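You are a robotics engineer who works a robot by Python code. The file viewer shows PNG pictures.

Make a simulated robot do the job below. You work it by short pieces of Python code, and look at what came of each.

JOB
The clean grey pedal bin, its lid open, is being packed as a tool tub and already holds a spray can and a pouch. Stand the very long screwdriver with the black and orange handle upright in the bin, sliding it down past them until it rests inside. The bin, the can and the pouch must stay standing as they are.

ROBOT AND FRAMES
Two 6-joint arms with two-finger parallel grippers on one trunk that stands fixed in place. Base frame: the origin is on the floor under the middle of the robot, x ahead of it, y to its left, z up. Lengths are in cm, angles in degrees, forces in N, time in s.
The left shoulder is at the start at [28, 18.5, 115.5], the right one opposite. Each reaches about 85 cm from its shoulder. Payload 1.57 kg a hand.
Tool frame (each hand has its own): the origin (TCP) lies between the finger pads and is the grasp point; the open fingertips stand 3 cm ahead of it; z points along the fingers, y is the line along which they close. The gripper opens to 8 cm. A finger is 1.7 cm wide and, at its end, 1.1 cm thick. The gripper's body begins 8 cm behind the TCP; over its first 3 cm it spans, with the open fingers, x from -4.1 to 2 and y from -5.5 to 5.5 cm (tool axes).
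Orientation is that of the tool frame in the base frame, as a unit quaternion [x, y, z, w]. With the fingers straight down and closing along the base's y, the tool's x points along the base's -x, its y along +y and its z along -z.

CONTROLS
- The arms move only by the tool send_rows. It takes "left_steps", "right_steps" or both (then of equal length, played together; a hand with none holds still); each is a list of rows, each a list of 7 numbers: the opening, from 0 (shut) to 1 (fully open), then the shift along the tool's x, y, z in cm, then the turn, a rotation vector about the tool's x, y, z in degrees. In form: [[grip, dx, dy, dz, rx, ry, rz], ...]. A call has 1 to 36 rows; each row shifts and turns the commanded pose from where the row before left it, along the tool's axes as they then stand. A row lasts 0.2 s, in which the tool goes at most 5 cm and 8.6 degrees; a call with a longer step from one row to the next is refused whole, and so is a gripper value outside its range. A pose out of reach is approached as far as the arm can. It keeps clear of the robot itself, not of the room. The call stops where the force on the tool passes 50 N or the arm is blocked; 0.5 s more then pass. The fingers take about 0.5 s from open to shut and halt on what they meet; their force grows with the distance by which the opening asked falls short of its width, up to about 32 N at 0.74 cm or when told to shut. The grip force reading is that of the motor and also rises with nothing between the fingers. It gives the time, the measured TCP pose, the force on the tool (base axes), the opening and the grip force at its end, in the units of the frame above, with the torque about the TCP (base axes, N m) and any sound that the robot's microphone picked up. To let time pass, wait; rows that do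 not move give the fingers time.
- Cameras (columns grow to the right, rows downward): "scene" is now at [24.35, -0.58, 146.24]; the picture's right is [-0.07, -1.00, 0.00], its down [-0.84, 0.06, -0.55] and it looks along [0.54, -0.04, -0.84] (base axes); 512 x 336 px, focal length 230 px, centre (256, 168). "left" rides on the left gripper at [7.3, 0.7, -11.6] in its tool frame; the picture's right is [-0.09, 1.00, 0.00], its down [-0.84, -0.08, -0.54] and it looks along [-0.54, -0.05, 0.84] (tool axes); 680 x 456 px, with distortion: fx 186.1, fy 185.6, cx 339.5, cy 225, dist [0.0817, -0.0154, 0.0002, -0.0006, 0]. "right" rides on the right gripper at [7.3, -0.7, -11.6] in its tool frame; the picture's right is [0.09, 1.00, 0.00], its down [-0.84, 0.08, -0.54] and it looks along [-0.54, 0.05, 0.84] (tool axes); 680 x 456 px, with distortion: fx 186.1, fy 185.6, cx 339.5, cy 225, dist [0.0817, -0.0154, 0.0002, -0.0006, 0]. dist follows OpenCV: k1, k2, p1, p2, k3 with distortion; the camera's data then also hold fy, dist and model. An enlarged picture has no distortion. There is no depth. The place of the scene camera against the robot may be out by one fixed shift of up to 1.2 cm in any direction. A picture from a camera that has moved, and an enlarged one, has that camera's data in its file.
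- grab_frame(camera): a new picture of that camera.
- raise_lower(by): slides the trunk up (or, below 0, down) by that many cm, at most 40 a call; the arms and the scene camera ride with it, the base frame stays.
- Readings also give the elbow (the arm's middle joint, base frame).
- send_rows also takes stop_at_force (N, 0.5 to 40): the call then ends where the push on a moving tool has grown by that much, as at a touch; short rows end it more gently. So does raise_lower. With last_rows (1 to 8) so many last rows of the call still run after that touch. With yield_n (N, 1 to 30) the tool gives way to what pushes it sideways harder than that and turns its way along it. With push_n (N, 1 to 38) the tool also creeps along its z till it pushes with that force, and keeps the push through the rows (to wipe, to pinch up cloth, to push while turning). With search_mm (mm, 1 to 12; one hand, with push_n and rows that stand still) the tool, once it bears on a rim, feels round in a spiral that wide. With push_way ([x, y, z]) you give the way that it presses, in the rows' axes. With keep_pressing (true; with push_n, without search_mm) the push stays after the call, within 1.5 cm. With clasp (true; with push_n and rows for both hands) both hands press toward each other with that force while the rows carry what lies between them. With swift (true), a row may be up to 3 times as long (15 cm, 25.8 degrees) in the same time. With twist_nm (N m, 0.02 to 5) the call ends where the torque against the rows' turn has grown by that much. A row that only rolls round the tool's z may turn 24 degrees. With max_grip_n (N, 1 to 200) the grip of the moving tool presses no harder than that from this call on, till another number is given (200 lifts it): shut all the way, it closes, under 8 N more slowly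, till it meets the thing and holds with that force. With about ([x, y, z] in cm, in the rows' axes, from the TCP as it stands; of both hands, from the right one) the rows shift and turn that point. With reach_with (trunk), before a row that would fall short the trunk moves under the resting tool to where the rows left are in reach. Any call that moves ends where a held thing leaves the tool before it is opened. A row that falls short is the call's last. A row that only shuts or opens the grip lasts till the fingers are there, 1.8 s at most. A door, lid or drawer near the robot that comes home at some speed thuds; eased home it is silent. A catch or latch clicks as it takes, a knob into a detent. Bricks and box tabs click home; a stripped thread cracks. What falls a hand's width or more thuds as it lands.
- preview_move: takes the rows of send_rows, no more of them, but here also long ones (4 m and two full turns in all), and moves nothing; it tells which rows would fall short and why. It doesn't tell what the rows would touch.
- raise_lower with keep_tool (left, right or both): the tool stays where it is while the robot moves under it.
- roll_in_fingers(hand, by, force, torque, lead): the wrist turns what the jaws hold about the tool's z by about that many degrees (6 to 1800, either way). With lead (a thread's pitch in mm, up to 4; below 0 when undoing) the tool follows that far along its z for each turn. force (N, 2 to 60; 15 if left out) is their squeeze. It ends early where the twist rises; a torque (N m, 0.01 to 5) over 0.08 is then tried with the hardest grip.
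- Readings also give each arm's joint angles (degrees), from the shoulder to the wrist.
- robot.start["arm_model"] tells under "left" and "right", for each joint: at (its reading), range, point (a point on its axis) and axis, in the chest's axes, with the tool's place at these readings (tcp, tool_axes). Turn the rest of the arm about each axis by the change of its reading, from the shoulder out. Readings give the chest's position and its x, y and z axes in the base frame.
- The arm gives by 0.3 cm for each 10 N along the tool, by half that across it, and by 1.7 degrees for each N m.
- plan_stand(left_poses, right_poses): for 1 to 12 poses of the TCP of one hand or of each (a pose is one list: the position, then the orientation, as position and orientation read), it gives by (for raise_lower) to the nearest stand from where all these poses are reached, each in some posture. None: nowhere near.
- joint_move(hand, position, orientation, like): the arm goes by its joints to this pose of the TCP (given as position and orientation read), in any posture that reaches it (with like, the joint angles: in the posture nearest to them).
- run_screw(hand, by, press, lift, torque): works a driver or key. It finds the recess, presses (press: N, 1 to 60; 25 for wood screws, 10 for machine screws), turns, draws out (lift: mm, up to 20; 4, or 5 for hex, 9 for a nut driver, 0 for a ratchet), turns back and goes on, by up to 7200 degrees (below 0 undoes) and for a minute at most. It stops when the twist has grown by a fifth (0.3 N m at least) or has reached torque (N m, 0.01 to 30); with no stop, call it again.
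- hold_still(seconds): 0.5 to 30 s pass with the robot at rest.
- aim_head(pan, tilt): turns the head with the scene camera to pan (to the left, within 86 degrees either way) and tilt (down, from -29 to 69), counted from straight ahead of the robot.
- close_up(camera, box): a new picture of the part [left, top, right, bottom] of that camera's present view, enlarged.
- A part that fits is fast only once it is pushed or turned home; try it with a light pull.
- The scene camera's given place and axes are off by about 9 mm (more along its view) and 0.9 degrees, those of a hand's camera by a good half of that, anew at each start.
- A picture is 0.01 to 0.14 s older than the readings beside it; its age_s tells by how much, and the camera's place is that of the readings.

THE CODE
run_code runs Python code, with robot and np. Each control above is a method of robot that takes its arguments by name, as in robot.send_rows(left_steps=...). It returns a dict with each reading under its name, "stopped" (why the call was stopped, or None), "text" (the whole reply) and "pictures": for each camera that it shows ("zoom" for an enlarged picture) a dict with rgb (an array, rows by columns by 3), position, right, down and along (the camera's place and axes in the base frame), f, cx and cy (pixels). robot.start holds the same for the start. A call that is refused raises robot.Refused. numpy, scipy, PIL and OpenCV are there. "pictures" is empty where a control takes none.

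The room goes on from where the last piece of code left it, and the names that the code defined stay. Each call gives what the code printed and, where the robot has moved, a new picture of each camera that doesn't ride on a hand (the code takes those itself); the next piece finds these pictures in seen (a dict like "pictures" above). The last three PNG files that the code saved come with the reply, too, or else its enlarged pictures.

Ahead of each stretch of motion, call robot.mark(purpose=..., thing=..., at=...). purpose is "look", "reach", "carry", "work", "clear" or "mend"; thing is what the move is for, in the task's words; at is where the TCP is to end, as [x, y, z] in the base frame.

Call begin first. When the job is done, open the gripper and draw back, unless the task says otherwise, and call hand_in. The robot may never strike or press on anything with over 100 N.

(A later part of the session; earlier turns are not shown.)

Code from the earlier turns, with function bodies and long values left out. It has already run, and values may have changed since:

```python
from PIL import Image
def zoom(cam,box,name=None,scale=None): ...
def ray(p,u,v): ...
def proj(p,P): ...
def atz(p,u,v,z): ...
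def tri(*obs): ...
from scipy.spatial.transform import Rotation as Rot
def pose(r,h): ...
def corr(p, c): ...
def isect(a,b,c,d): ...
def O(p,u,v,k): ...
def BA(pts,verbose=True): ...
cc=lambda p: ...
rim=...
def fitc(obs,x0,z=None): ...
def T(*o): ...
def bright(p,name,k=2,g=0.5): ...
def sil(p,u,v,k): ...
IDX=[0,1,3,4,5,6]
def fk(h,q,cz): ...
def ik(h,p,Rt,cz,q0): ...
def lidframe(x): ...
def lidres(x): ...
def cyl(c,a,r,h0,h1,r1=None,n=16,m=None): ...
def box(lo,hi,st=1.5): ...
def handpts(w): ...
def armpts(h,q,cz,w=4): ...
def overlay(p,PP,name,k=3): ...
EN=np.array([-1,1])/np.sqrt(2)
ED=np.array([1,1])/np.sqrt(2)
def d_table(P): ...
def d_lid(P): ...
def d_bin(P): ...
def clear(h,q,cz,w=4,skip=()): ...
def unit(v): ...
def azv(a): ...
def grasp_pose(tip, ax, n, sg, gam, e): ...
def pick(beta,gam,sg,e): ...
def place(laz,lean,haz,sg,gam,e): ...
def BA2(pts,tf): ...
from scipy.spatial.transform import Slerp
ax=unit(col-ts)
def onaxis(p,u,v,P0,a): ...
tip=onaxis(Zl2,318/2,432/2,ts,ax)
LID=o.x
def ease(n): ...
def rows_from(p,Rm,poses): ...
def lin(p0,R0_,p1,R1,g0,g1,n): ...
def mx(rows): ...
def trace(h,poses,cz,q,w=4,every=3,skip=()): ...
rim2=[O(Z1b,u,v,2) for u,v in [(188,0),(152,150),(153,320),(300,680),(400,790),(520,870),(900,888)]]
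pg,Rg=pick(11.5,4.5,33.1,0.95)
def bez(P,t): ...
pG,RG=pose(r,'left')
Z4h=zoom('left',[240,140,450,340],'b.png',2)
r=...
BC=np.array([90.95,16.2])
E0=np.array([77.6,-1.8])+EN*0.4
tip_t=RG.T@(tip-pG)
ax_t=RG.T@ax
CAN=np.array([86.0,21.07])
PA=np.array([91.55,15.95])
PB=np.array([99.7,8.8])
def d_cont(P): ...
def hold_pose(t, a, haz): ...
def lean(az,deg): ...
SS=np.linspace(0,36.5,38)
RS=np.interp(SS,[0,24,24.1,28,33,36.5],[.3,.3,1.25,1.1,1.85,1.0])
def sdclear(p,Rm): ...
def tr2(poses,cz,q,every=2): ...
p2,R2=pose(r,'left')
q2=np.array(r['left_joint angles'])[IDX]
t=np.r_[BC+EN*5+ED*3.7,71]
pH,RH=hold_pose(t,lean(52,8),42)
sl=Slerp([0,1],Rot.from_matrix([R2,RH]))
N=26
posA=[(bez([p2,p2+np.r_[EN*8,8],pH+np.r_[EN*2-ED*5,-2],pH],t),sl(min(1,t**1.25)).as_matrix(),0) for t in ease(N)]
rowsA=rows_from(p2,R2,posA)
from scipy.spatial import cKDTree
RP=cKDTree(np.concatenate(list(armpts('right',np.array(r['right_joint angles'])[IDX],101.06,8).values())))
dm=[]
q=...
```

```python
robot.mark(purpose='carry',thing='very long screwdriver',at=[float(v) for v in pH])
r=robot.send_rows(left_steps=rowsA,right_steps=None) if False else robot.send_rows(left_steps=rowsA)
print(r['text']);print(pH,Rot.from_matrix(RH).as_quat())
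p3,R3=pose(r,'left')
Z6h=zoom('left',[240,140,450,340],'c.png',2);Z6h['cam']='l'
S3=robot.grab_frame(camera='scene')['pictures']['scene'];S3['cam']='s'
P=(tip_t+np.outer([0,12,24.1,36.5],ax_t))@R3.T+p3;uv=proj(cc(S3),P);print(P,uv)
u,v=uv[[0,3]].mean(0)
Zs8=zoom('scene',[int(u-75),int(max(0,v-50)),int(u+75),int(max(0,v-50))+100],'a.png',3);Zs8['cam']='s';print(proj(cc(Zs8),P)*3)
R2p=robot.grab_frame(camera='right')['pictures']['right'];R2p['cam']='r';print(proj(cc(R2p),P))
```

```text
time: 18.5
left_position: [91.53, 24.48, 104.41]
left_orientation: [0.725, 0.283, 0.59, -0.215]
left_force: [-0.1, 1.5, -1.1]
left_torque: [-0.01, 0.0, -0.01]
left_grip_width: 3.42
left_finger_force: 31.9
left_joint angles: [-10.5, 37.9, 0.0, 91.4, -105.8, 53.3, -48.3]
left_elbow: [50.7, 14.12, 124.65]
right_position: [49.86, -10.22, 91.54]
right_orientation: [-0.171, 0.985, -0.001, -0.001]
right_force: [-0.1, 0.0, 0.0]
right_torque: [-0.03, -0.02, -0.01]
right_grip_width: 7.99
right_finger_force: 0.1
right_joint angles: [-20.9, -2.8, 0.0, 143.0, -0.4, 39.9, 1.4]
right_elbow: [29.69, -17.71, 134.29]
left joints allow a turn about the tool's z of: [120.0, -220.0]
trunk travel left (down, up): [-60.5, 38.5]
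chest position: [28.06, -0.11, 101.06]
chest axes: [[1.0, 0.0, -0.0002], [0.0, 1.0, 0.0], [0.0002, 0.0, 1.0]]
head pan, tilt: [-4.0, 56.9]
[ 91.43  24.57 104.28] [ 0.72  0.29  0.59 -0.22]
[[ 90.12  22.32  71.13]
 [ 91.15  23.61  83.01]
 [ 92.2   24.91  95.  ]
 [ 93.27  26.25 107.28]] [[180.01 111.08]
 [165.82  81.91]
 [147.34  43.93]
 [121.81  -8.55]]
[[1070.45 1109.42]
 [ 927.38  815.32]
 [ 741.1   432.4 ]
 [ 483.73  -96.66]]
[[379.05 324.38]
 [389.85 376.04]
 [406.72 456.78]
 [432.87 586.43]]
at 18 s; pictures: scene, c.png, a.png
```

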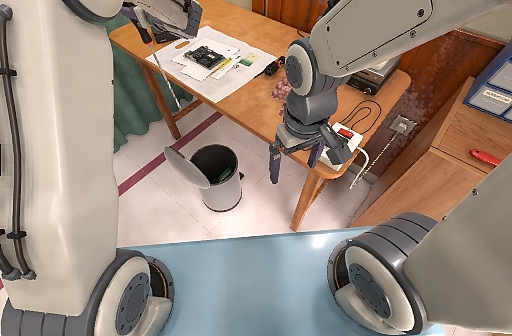

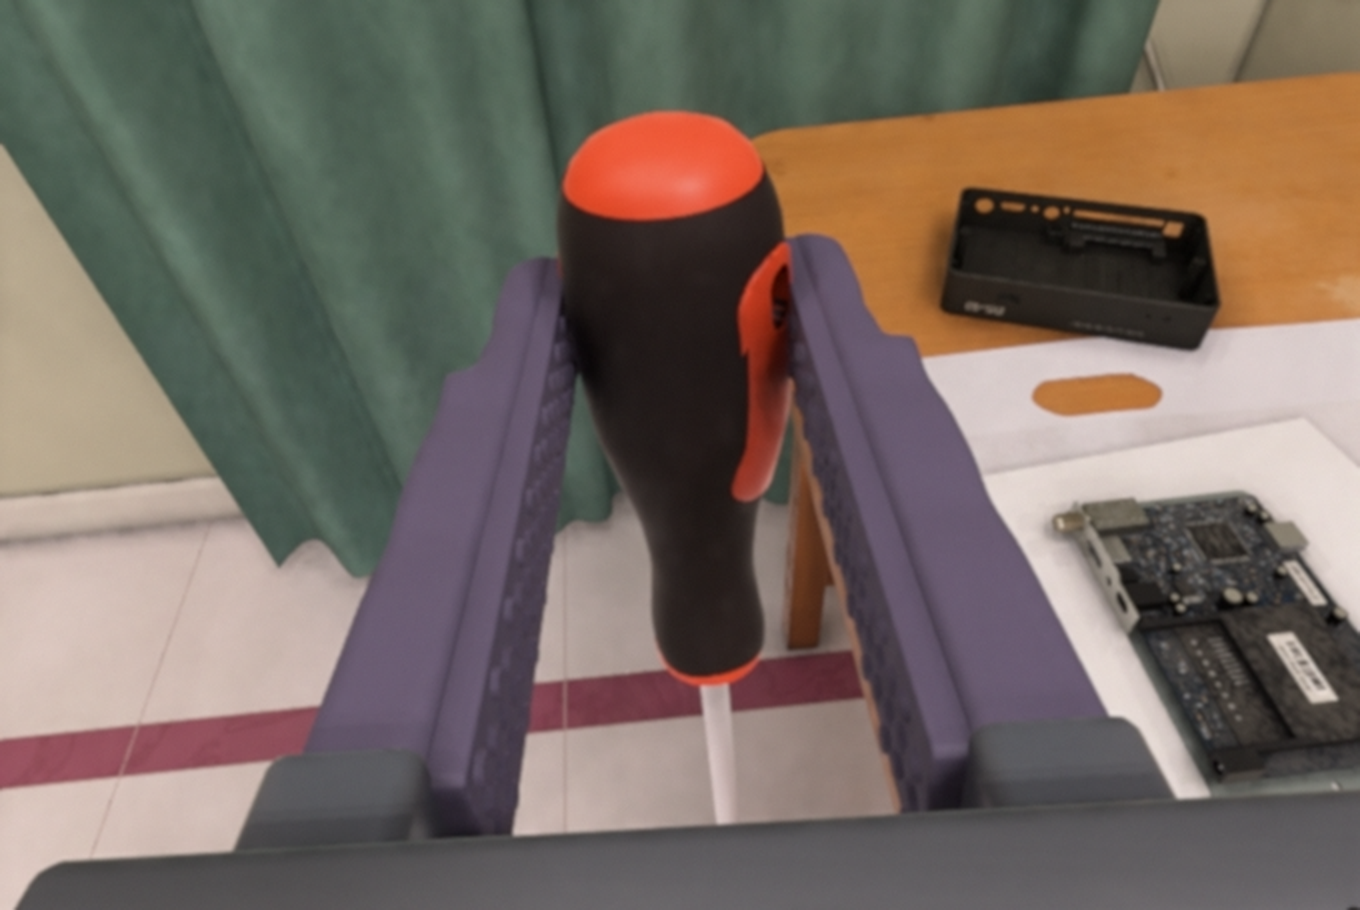

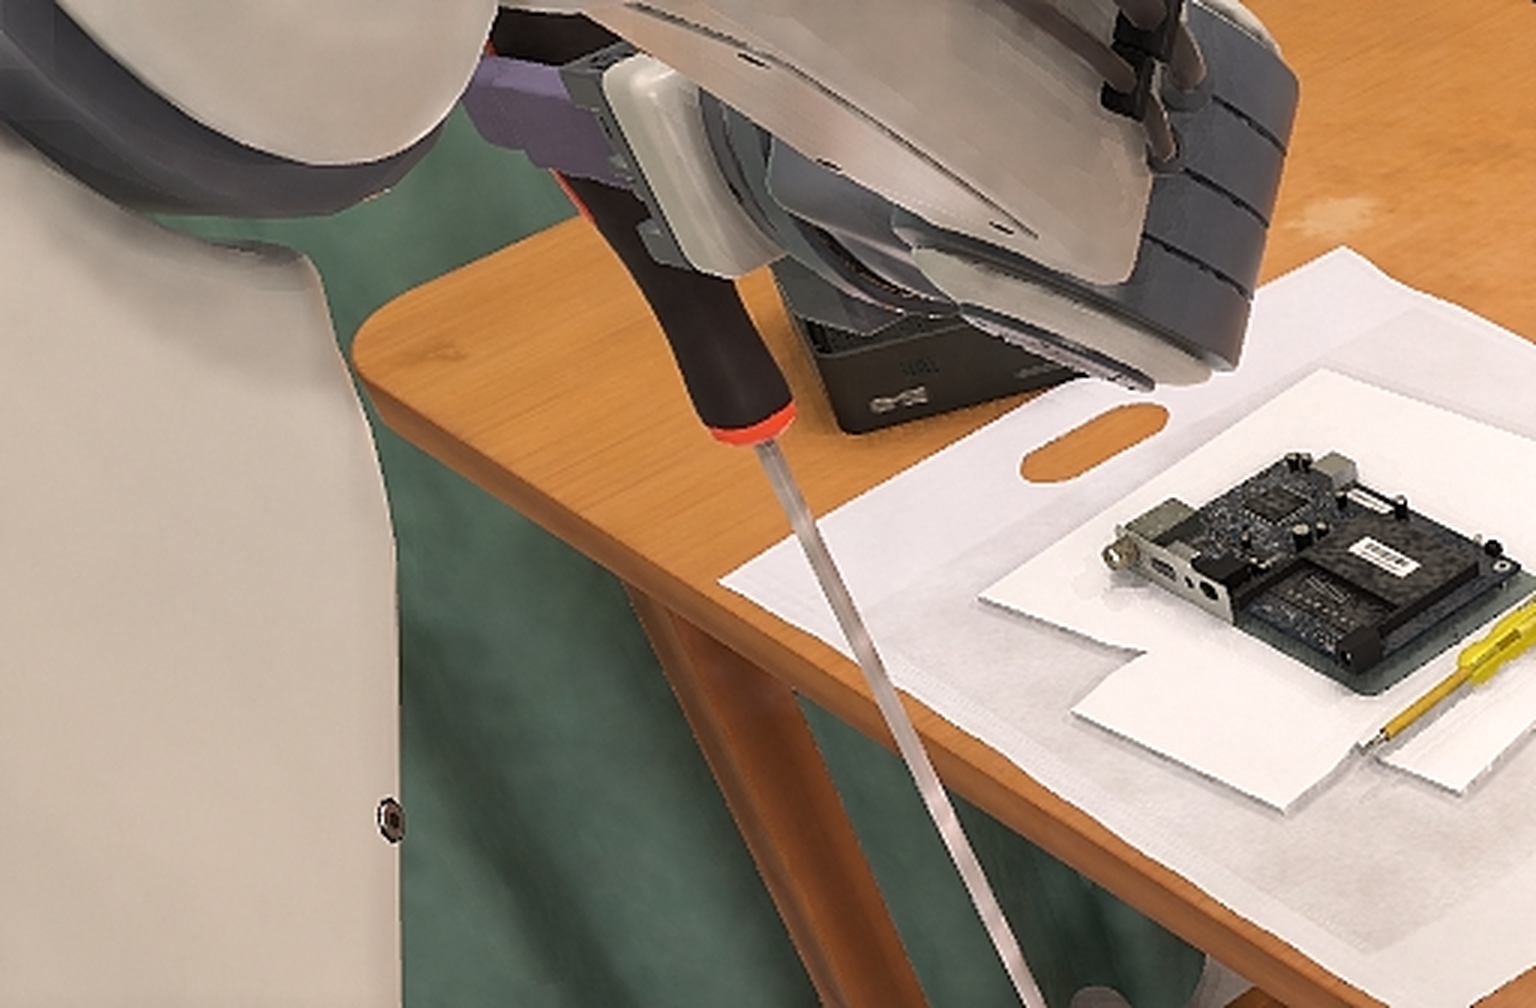

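```python
Zs9=zoom('scene',[130,60,220,125],'a.png',3);Zs9['cam']='s';print(proj(cc(Zs9),P)*3, 'paper',proj(cc(Zs9),[[88.62,8.71,74.95]])*3)
P2_=(tip_t+np.outer([18,20,22,24.1,36.4],ax_t))@R3.T+p3;print(proj(cc(Z6h),P2_)*2)
q3=np.array(r['left_joint angles'])[IDX]
d=armpts('left',q3,101.06,3.5);overlay(Zs8,[(d[k],c) for k,c in zip(('finger','body','wrist','fore'),((255,0,0),(0,255,0),(255,255,0),(255,0,255)))],'b.png')
print(fk('left',q3,101.06)[0],p3)
```

```text
[[  845.44   792.03]
 [  625.34   339.58]
 [  338.76  -249.51]
 [  -57.18 -1063.43]] paper [[1395.57  671.4 ]]
[[726.42 774.99]
 [722.18 734.2 ]
 [717.46 688.79]
 [711.89 635.26]
 [656.97 106.95]]
[ 91.44  24.34 104.41] [ 91.53  24.48 104.41]
at 18 s; pictures: a.png, b.png
```

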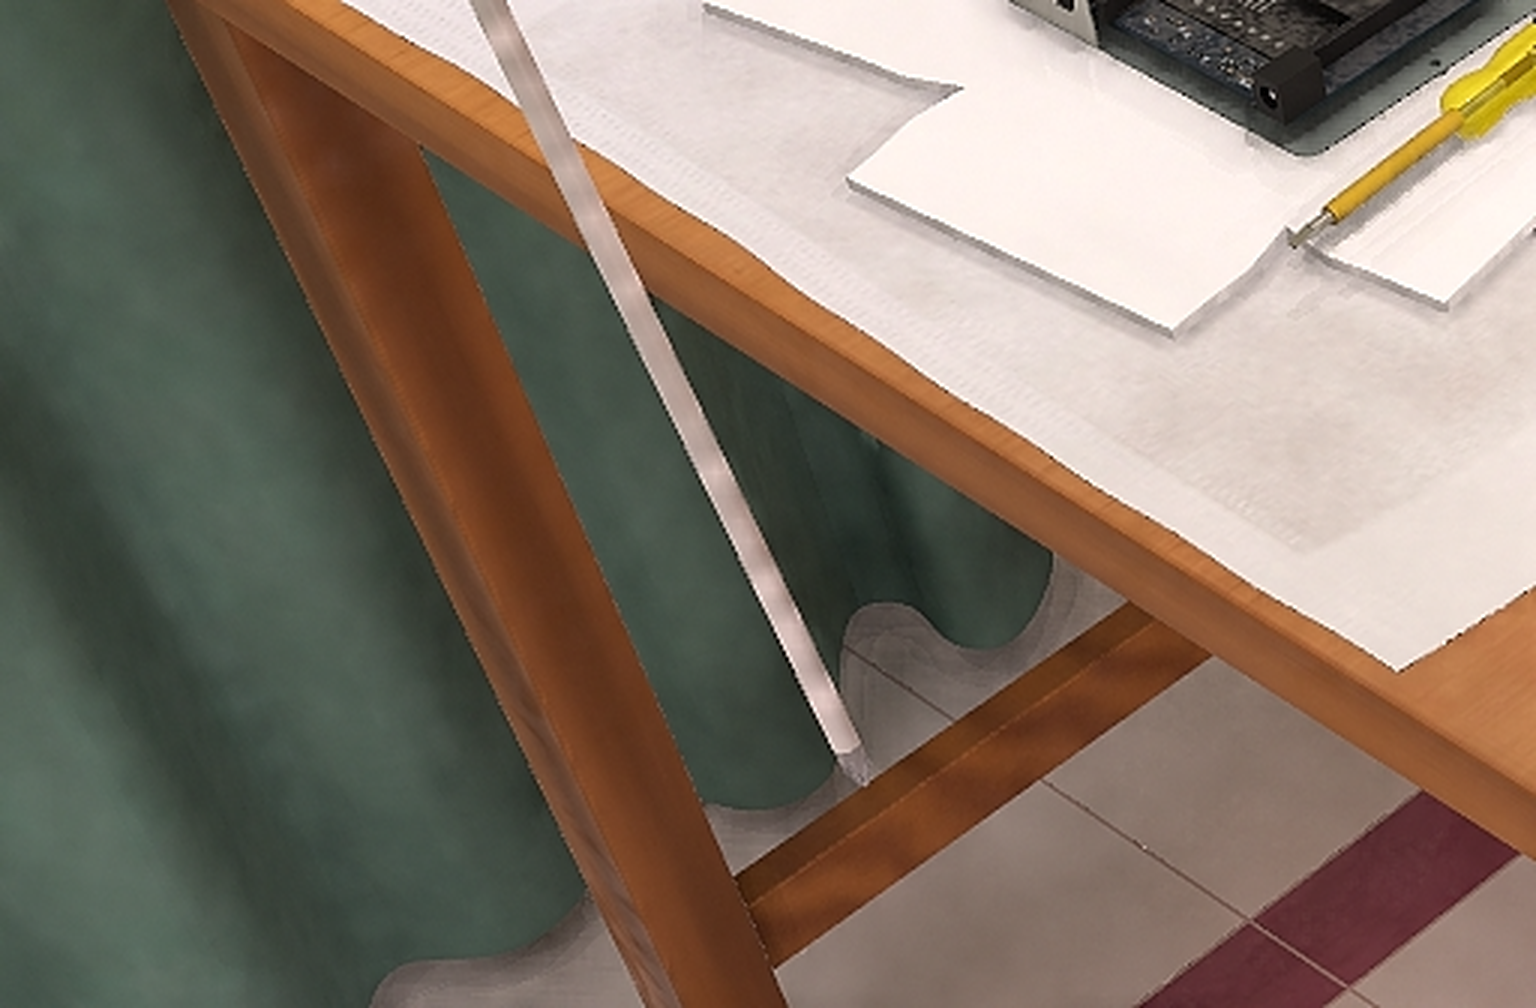

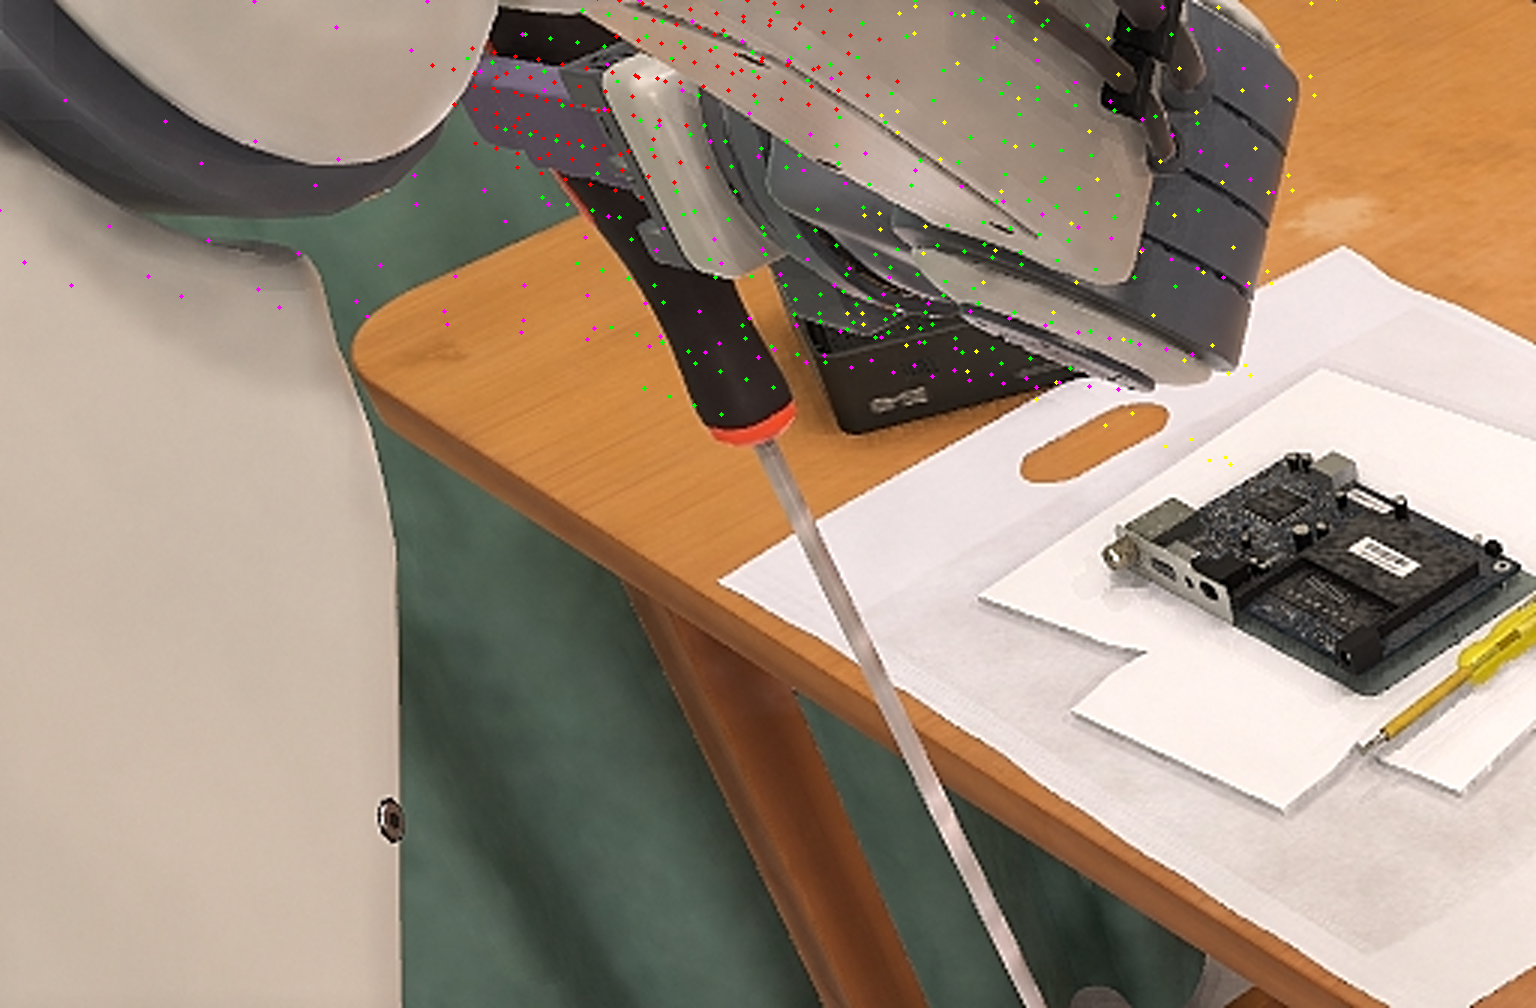

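```python
e=np.array([atz(cc(Z6h),u/2,v/2,74.9) for u,v in [(830,530),(862,660),(900,805)]]);print(e,(e[:,:2]-E0)@EN)
e2=np.array([atz(cc(Z6h),u/2,v/2,72.4) for u,v in [(820,530),(852,660),(892,805)]]);print(e2,(e2[:,:2]-E0)@EN)
cl=[clear('left',q3,cz,3.5) for cz in np.arange(101,60,-1)];m={k:min(c[k] for c in cl) for k in cl[0]};print(m)
qr=np.array(r['right_joint angles'])[IDX];cl=[clear('right',qr,cz,8) for cz in np.arange(101,60,-2)];print({k:min(c[k] for c in cl) for k in cl[0]})
if ((e[:,:2]-E0)@EN).max()<1.0 and m['table'][0]>2.8:
    robot.mark(purpose='carry',thing='very long screwdriver',at=[float(v) for v in p3-[0,0,40]])
    r=robot.raise_lower(by=-40);print(r['text'])
    L4=robot.grab_frame(camera='left')['pictures']['left'];L4['cam']='l'
    Image.fromarray(L4['rgb']).resize((1360,912),Image.LANCZOS).save('a.png')
    R4=robot.grab_frame(camera='right')['pictures']['right'];R4['cam']='r'
    Image.fromarray(R4['rgb']).resize((1360,912),Image.LANCZOS).save('b.png')
    Zs10=zoom('scene',[130,10,280,120],'c.png',3);Zs10['cam']='s'
```

```text
[[109.36  31.21  74.9 ]
 [103.97  26.04  74.9 ]
 [ 99.33  21.44  74.9 ]] [0.49 0.63 0.67]
[[110.64  32.51  72.4 ]
 [104.94  26.94  72.4 ]
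 [100.08  21.92  72.4 ]] [0.5  0.59 0.48]
{'table': (3.2, 'body'), 'lid': (3.3, 'body'), 'bin': (27.7, 'body')}
{'table': (6.5, 'body'), 'lid': (30.0, 'body'), 'bin': (37.6, 'finger')}
time: 23.9
left_position: [91.45, 24.52, 64.47]
left_orientation: [0.724, 0.285, 0.59, -0.217]
left_force: [0.9, -0.1, -1.5]
left_torque: [-0.01, 0.02, -0.02]
left_grip_width: 3.42
left_finger_force: 31.6
left_joint angles: [-10.4, 37.8, 0.0, 91.3, -105.7, 53.2, -48.6]
left_elbow: [50.74, 14.36, 84.97]
right_position: [49.84, -10.29, 51.51]
right_orientation: [-0.171, 0.985, -0.001, 0.0]
right_force: [0.4, -0.6, -0.7]
right_torque: [-0.01, 0.01, 0.03]
right_grip_width: 7.99
right_finger_force: 0.2
right_joint angles: [-20.9, -3.0, 0.0, 142.8, -0.4, 40.2, 1.5]
right_elbow: [29.96, -17.89, 93.73]
trunk travel left (down, up): [-20.5, 78.5]
chest position: [28.02, 0.1, 61.03]
chest axes: [[1.0, 0.0, -0.0001], [0.0, 1.0, 0.0], [0.0001, 0.0, 1.0]]
head pan, tilt: [-4.0, 56.9]
at 24 s; pictures: scene, a.png, b.png, c.png
```

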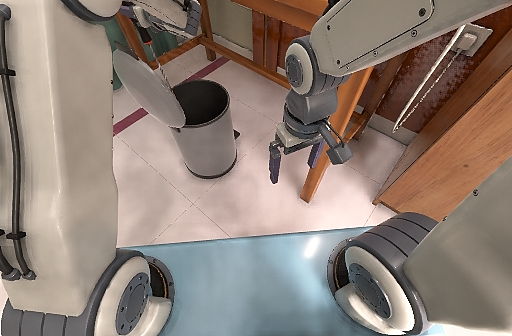

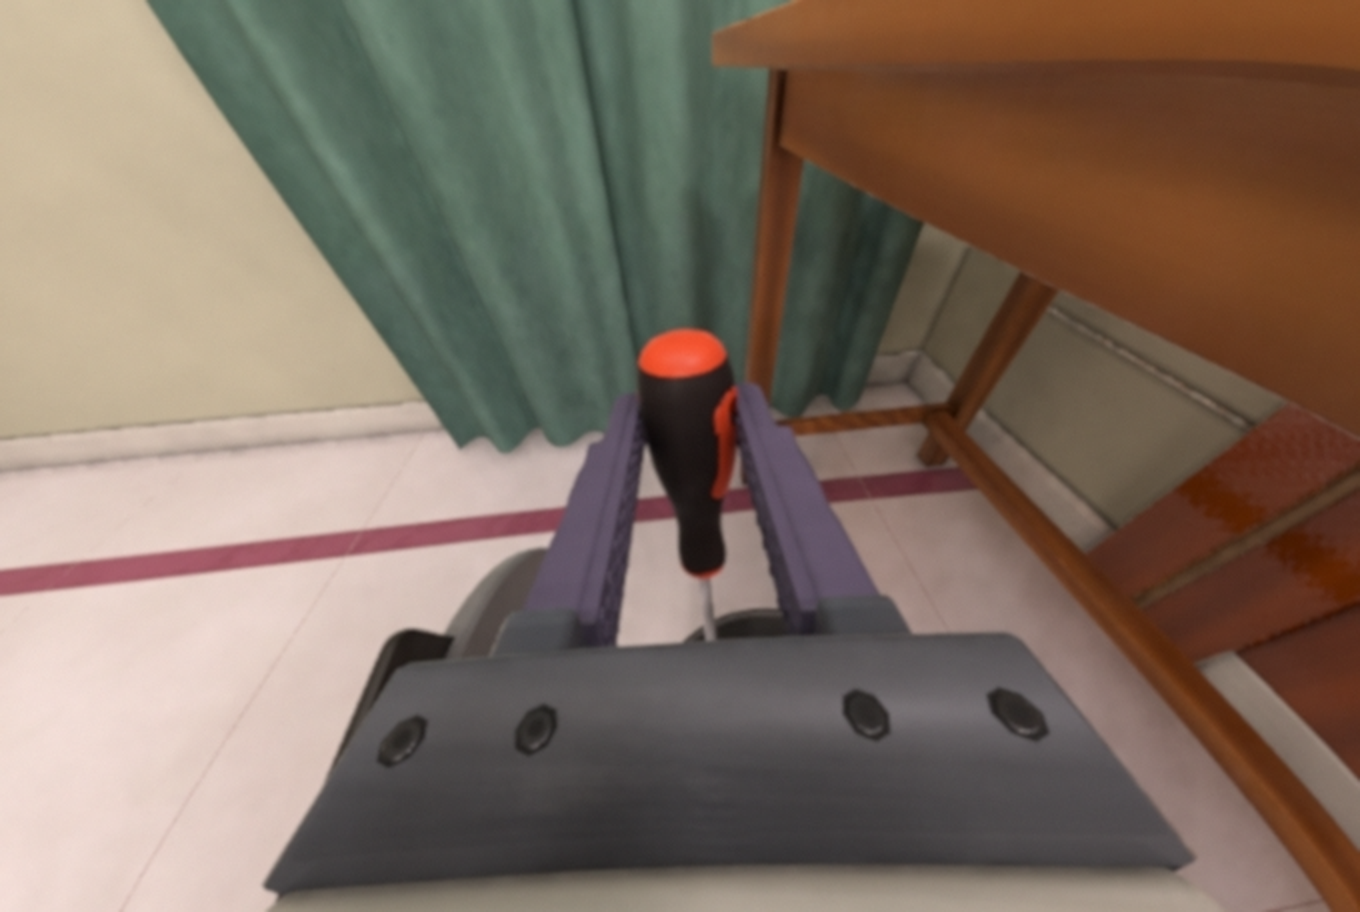

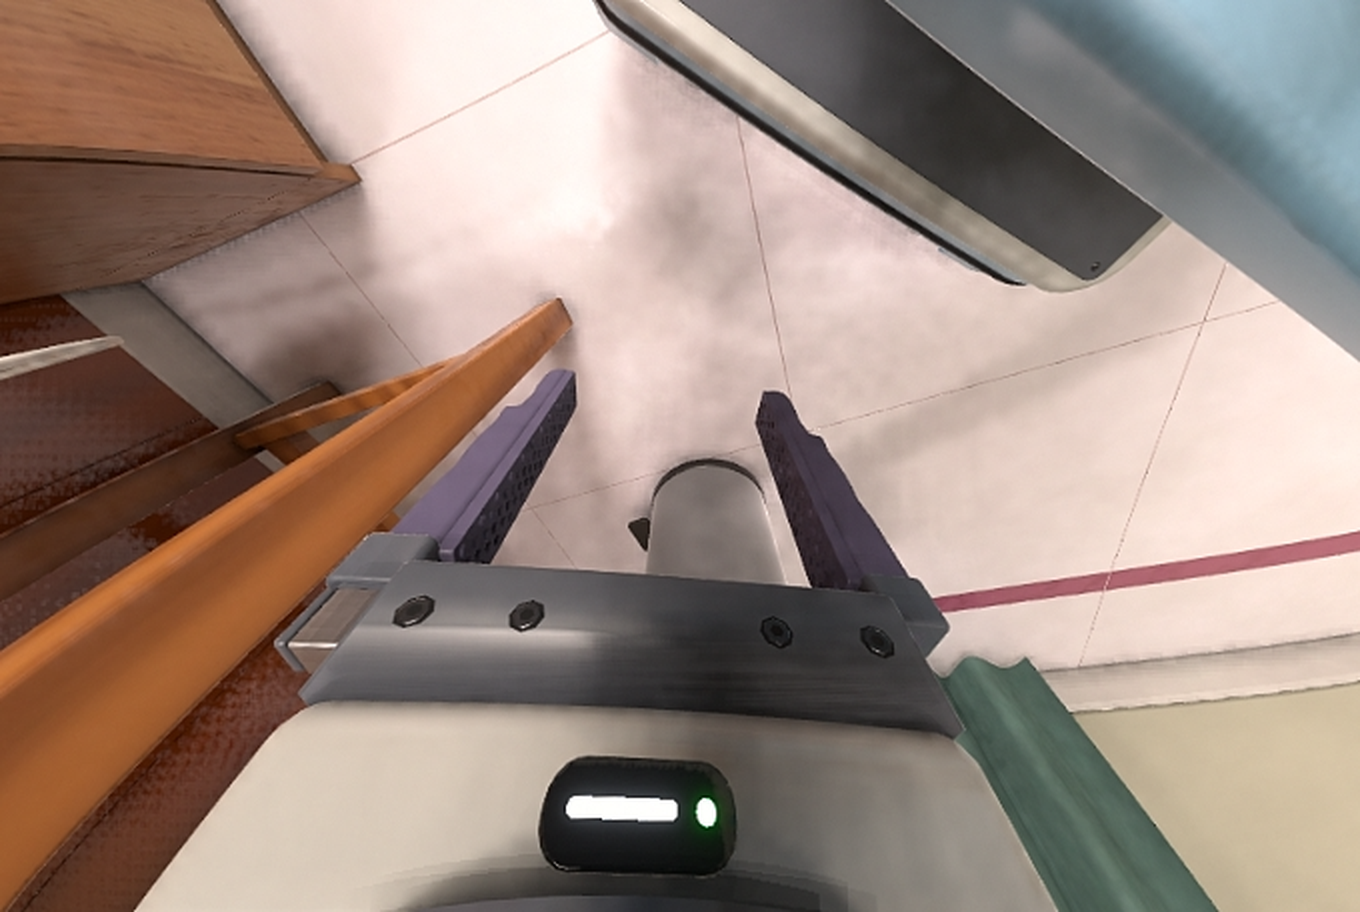

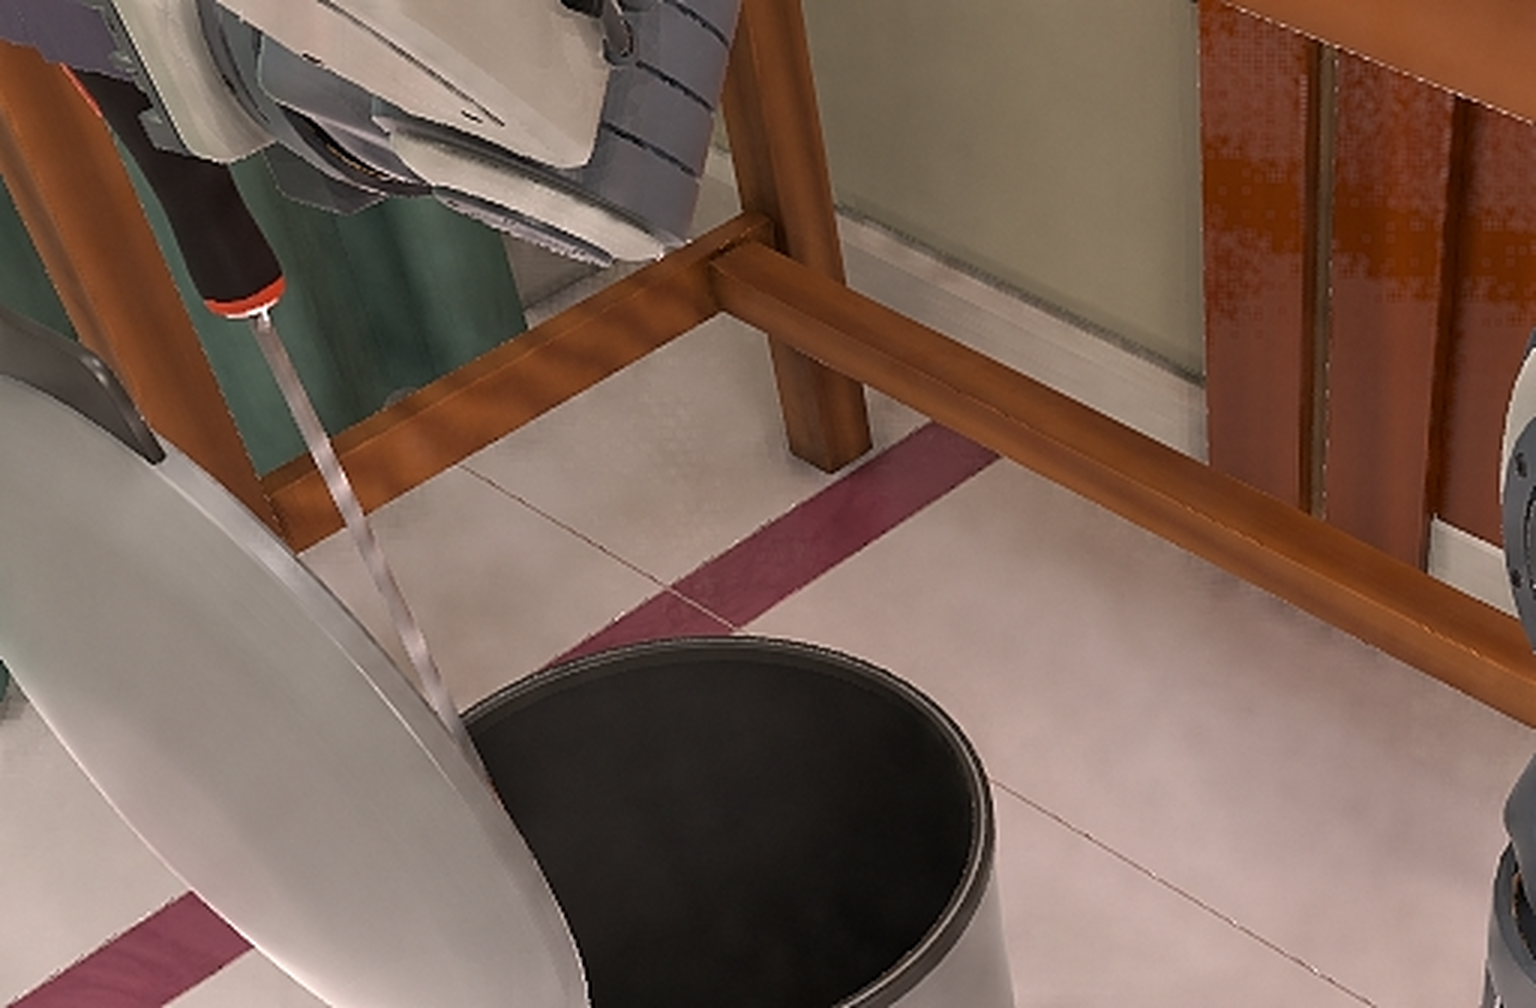

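```python
p4,R4m=pose(r,'left');q4=np.array(r['left_joint angles'])[IDX];CZ=r['chest position'][2]
rim3=[O(Zs10,u,v,3) for u,v in [(467,708),(560,660),(640,642),(720,635),(850,655),(950,718),(985,780),(996,830)]]
for p_,u,v in rim3: P_=atz(cc(p_),u,v,34.4);print(P_,np.linalg.norm(P_[:2]-BC))
print(fitc(rim3,[91,16,12.3],34.4),fitc(rim+rim2+rim3,[91,16,12.3,34]))
Zl7=zoom('left',[320,280,410,340],'a.png',2);Zl7['cam']='l'
th=np.radians(np.arange(0,360,3));ring=lambda rr,z:np.c_[BC[0]+rr*np.cos(th),BC[1]+rr*np.sin(th),np.full_like(th,z)]
shaft=lambda p,Rm:(tip_t+np.outer(np.linspace(0,24,13),ax_t))@Rm.T+p
overlay(Zl7,[(ring(12.27,34.4),(0,255,0)),(shaft(p4,R4m),(255,0,0))],'a.png',2)
n_,u_,v_=lidframe(LID);lidring=LID[:3]+LID[5]*(np.outer(np.cos(th),u_)+np.outer(np.sin(th),v_))
overlay(Zs10,[(ring(12.27,34.4),(0,255,0)),(shaft(p4,R4m),(255,0,0)),(lidring,(0,0,255))],'b.png',3)
# apron's lower edge: lateral offset against height
for u,v in [(800,158),(1050,285),(1350,437)]:
    print([(z,round(float((atz(cc(L4),u/2,v/2,z)[:2]-E0)@EN),1)) for z in (68,66,64,62)])
```

```text
[99.58 25.17 34.4 ] 12.449411032945925
[102.32  21.61  34.4 ] 12.585703751861203
[103.17  18.34  34.4 ] 12.408495933275612
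[103.3   14.99  34.4 ] 12.4107513527512
[101.42   9.49  34.4 ] 12.434019717330413
[96.97  5.38 34.4 ] 12.382490759653443
[93.06  4.05 34.4 ] 12.335678553134906
[90.1   3.69 34.4 ] 12.54321343136818
(array([90.85, 16.28, 12.53]), array([-0.07,  0.11, -0.04, -0.01,  0.03, -0.03, -0.09,  0.09])) (array([90.94, 16.16, 12.25, 34.54]), array([ 0.08,  0.18,  0.16,  0.08, -0.06, -0.15, -0.17, -0.05,  0.16,
        0.13,  0.08,  0.01, -0.01, -0.05, -0.12, -0.3 , -0.23,  0.  ,
       -0.  , -0.02, -0.15,  0.25,  0.13,  0.07, -0.09, -0.11, -0.21,
       -0.16,  0.07,  0.17, -0.02, -0.02,  0.03,  0.03,  0.03,  0.27]))
[(68, -1.9), (66, -6.0), (64, -10.0), (62, -14.1)]
[(68, -1.9), (66, -6.0), (64, -10.0), (62, -14.1)]
[(68, -1.8), (66, -5.8), (64, -9.9), (62, -13.9)]
at 24 s; pictures: a.png, b.png
```

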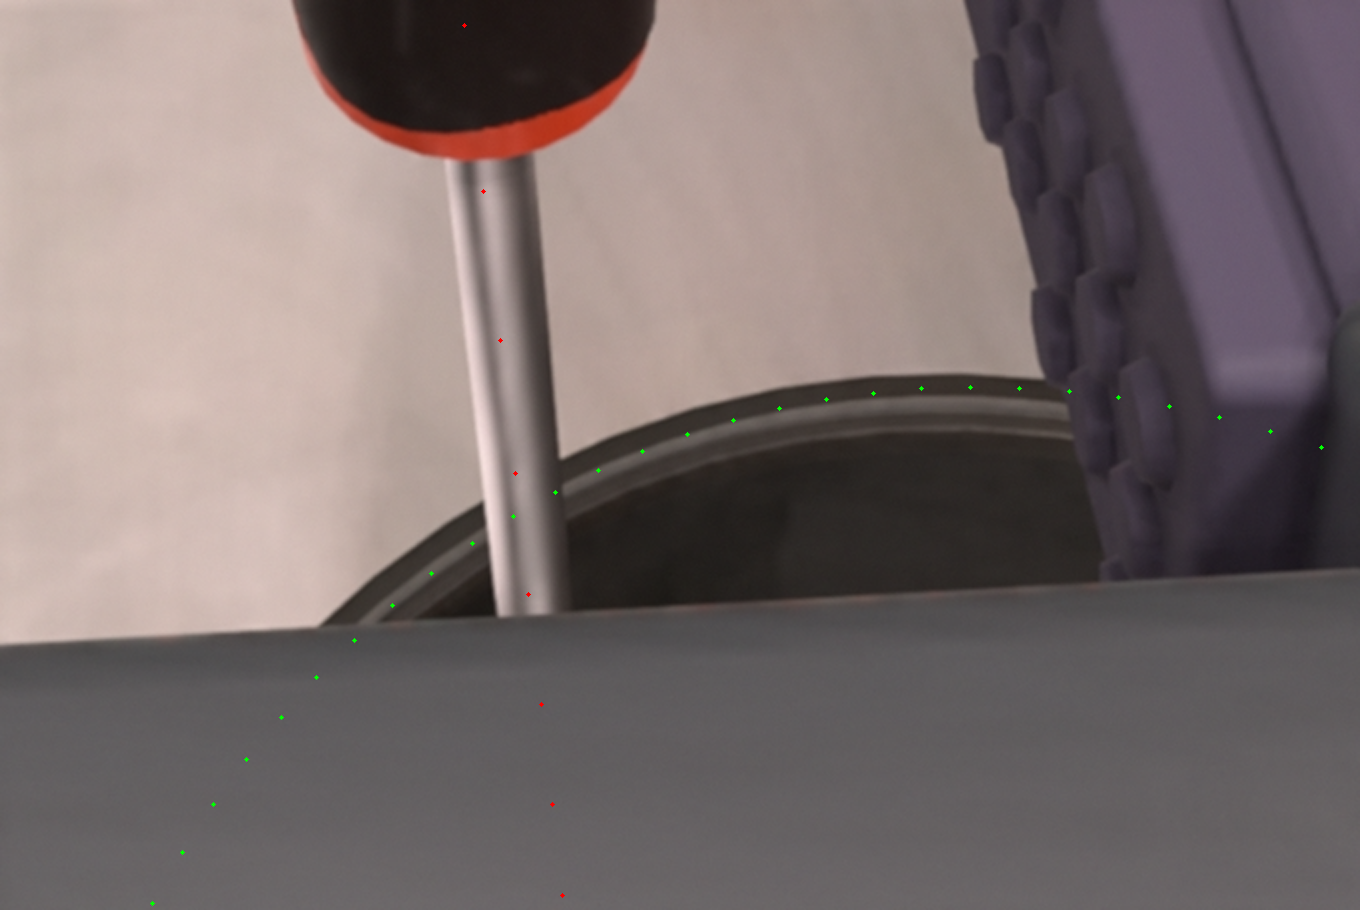

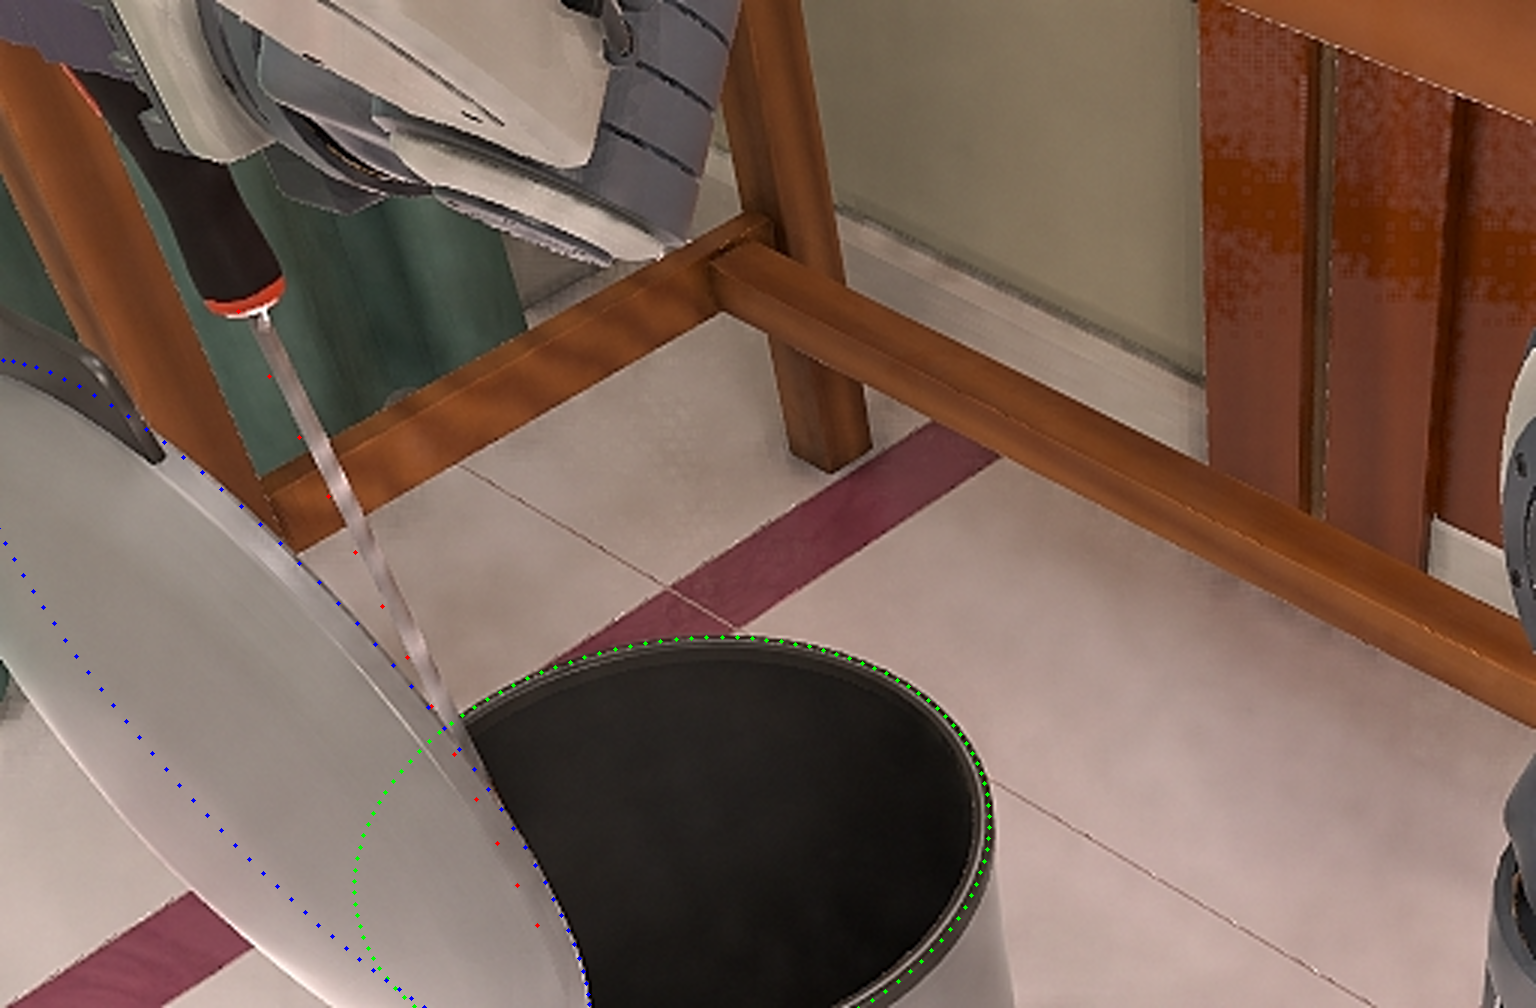

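```python
off=np.array([0.15,-0.5,0]);BC=np.array([90.93,16.2])
tF=np.r_[BC+azv(53)[:2]*2.4,1.8];pF,RF=hold_pose(tF,lean(58,11.4),55)
pPre=pF+[0,0,5]
sl=Slerp([0,1],Rot.from_matrix([R4m,RF]))
w4=p4+off
posBw=[(bez([w4,w4+np.r_[-EN*1.0,-8],pPre+np.r_[EN*0.3,10],pPre],t),sl(min(1,t)).as_matrix(),0) for t in ease(20)]
qB=tr2(posBw,CZ,q4,1)
posB=[(p_-off,R_,g) for p_,R_,g in posBw];rowsB=rows_from(p4,R4m,posB);print(mx(rowsB));print(robot.preview_move(left_steps=rowsB)['text'])
RP=cKDTree(np.concatenate(list(armpts('right',np.array(r['right_joint angles'])[IDX],CZ,8).values())))
qF,_=ik('left',pF,RF,CZ,qB);print(RP.query(np.concatenate(list(armpts('left',qF,CZ,3.5).values())))[0].min())
```

```text
0 [91.6 24.  64.3] tip [90.2 21.9 31. ] [ -11.   38.   91. -105.   54.  -49.] 0.0 [(3.8, 'body'), (3.6, 'body'), (27.7, 'body')] [8.1, 7.7, 5.2, 12.6]
1 [91.7 24.  63.8] tip [90.3 21.8 30.6] [ -11.   39.   90. -105.   54.  -48.] 0.0 [(4.0, 'body'), (3.5, 'body'), (27.2, 'body')] [8.3, 7.7, 5.2, 12.2]
2 [91.7 23.9 63. ] tip [90.3 21.7 29.8] [ -11.   40.   90. -105.   55.  -48.] 0.0 [(4.1, 'wrist'), (3.3, 'body'), (26.4, 'body')] [8.6, 7.8, 5.2, 11.4]
3 [91.9 23.8 62. ] tip [90.4 21.5 28.7] [ -11.   42.   89. -105.   55.  -47.] 0.0 [(4.5, 'wrist'), (3.3, 'body'), (25.4, 'body')] [9.1, 8.0, 5.3, 10.3]
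4 [92.1 23.6 60.6] tip [90.5 21.2 27.3] [ -12.   44.   88. -104.   56.  -46.] 0.0 [(4.9, 'cam'), (3.4, 'body'), (24.0, 'body')] [9.3, 8.2, 5.3, 9.0]
5 [92.3 23.5 59. ] tip [90.7 21.  25.8] [ -12.   46.   87. -104.   57.  -46.] 0.0 [(4.5, 'cam'), (3.8, 'body'), (22.6, 'body')] [9.4, 8.3, 5.4, 7.6]
6 [92.6 23.3 57.5] tip [90.8 20.7 24.3] [ -12.   48.   85. -103.   58.  -45.] 0.0 [(4.0, 'wrist'), (4.2, 'body'), (21.1, 'body')] [9.6, 8.4, 5.4, 6.2]
7 [92.8 23.1 56. ] tip [91.  20.4 22.8] [ -13.   51.   84. -102.   59.  -45.] 0.0 [(3.9, 'wrist'), (4.6, 'body'), (19.7, 'body')] [10.0, 8.6, 5.3, 4.9]
8 [93.1 23.  54.5] tip [91.2 20.1 21.3] [ -13.   53.   82. -102.   59.  -44.] 0.0 [(4.1, 'wrist'), (5.0, 'body'), (18.3, 'body')] [10.6, 8.8, 5.3, 3.8]
9 [93.4 22.8 52.9] tip [91.4 19.8 19.7] [ -13.   56.   79. -101.   60.  -44.] 0.0 [(4.5, 'wrist'), (5.3, 'body'), (16.9, 'body')] [11.4, 8.9, 5.2, 3.0]
10 [93.6 22.7 51.3] tip [91.6 19.6 18.2] [ -13.   59.   77. -100.   61.  -44.] 0.0 [(5.0, 'cam'), (5.6, 'body'), (15.5, 'body')] [12.3, 9.1, 5.0, 2.9]
11 [93.9 22.5 49.7] tip [91.8 19.3 16.6] [-14.  61.  75. -99.  61. -44.] 0.0 [(4.6, 'cam'), (5.9, 'body'), (14.0, 'finger')] [13.4, 9.3, 4.8, 3.1]
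12 [94.1 22.4 48.1] tip [92.  19.1 14.9] [-14.  64.  72. -98.  62. -45.] 0.0 [(4.6, 'cam'), (6.2, 'body'), (12.3, 'finger')] [14.6, 9.4, 4.6, 2.8]
13 [94.3 22.3 46.4] tip [92.1 18.8 13.2] [-14.  67.  69. -97.  63. -45.] 0.0 [(5.3, 'cam'), (6.5, 'body'), (10.6, 'finger')] [16.0, 9.5, 4.0, 2.6]
14 [94.5 22.2 44.6] tip [92.3 18.6 11.5] [-14.  70.  65. -96.  63. -45.] 0.0 [(6.4, 'cam'), (6.1, 'fore'), (8.9, 'finger')] [17.5, 9.5, 3.2, 2.4]
15 [94.6 22.1 43. ] tip [92.3 18.4  9.9] [-14.  73.  62. -95.  64. -46.] 0.0 [(7.7, 'cam'), (5.8, 'fore'), (7.2, 'finger')] [19.0, 9.5, 2.9, 2.3]
16 [94.7 22.  41.6] tip [92.4 18.3  8.5] [-14.  76.  60. -94.  64. -46.] 0.0 [(8.8, 'cam'), (5.4, 'fore'), (5.9, 'finger')] [20.2, 9.5, 2.7, 2.2]
17 [94.8 22.  40.7] tip [92.4 18.2  7.6] [-15.  77.  58. -93.  64. -47.] 0.0 [(9.7, 'cam'), (5.2, 'fore'), (5.0, 'finger')] [21.1, 9.5, 2.5, 2.1]
18 [94.8 22.  40.1] tip [92.4 18.1  7. ] [-15.  78.  56. -93.  64. -47.] 0.0 [(10.2, 'cam'), (5.0, 'fore'), (4.4, 'finger')] [21.6, 9.4, 2.4, 2.0]
19 [94.8 22.  39.9] tip [92.4 18.1  6.8] [-15.  79.  56. -93.  64. -47.] 0.0 [(10.4, 'cam'), (5.0, 'fore'), (4.3, 'finger')] [21.8, 9.4, 2.3, 2.0]
(np.float64(1.7787055294592817), np.float64(0.8992303477150222))
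every row is in reach
9.437835250495427
at 24 s; pictures: scene
```

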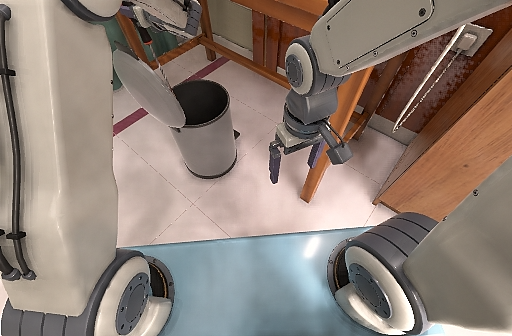

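```python
robot.mark(purpose='carry',thing='very long screwdriver',at=[float(v) for v in posB[-1][0]])
r=robot.send_rows(left_steps=rowsB);print(r['text']);print(posB[-1][0])
p5,R5=pose(r,'left');q5=np.array(r['left_joint angles'])[IDX]
Zl8=zoom('left',[190,140,520,340],'a.png',2);Zl8['cam']='l'
Zs11=zoom('scene',[140,50,260,130],'b.png',3);Zs11['cam']='s'
overlay(Zl8,[(ring(12.4,34.4)-off,(0,255,0)),(ring(11.5,34.4)-off,(0,255,255)),(shaft(p5,R5),(255,0,0))],'a.png',2)
```

```text
time: 28.5
left_position: [94.67, 22.47, 39.77]
left_orientation: [0.705, 0.37, 0.538, -0.275]
left_force: [0.3, -0.7, -0.3]
left_torque: [-0.02, 0.01, -0.02]
left_grip_width: 3.42
left_finger_force: 31.8
left_joint angles: [-14.2, 78.5, 0.0, 56.7, -93.5, 64.3, -46.2]
left_elbow: [59.8, 10.62, 64.05]
right_position: [49.81, -10.26, 51.41]
right_orientation: [-0.171, 0.985, -0.001, -0.001]
right_force: [0.8, 0.0, -0.2]
right_torque: [-0.01, 0.02, 0.01]
right_grip_width: 7.99
right_finger_force: 0.1
right_joint angles: [-20.9, -2.9, 0.0, 142.9, -0.4, 40.1, 1.5]
right_elbow: [29.86, -17.86, 94.03]
left joints allow a turn about the tool's z of: [120.0, -210.0]
trunk travel left (down, up): [-20.5, 78.5]
chest position: [28.02, 0.1, 61.02]
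chest axes: [[1.0, 0.0, -0.0001], [0.0, 1.0, 0.0], [0.0001, 0.0, 1.0]]
head pan, tilt: [-4.1, 56.9]
[94.63 22.49 39.87]
at 28 s; pictures: scene, b.png, a.png
```

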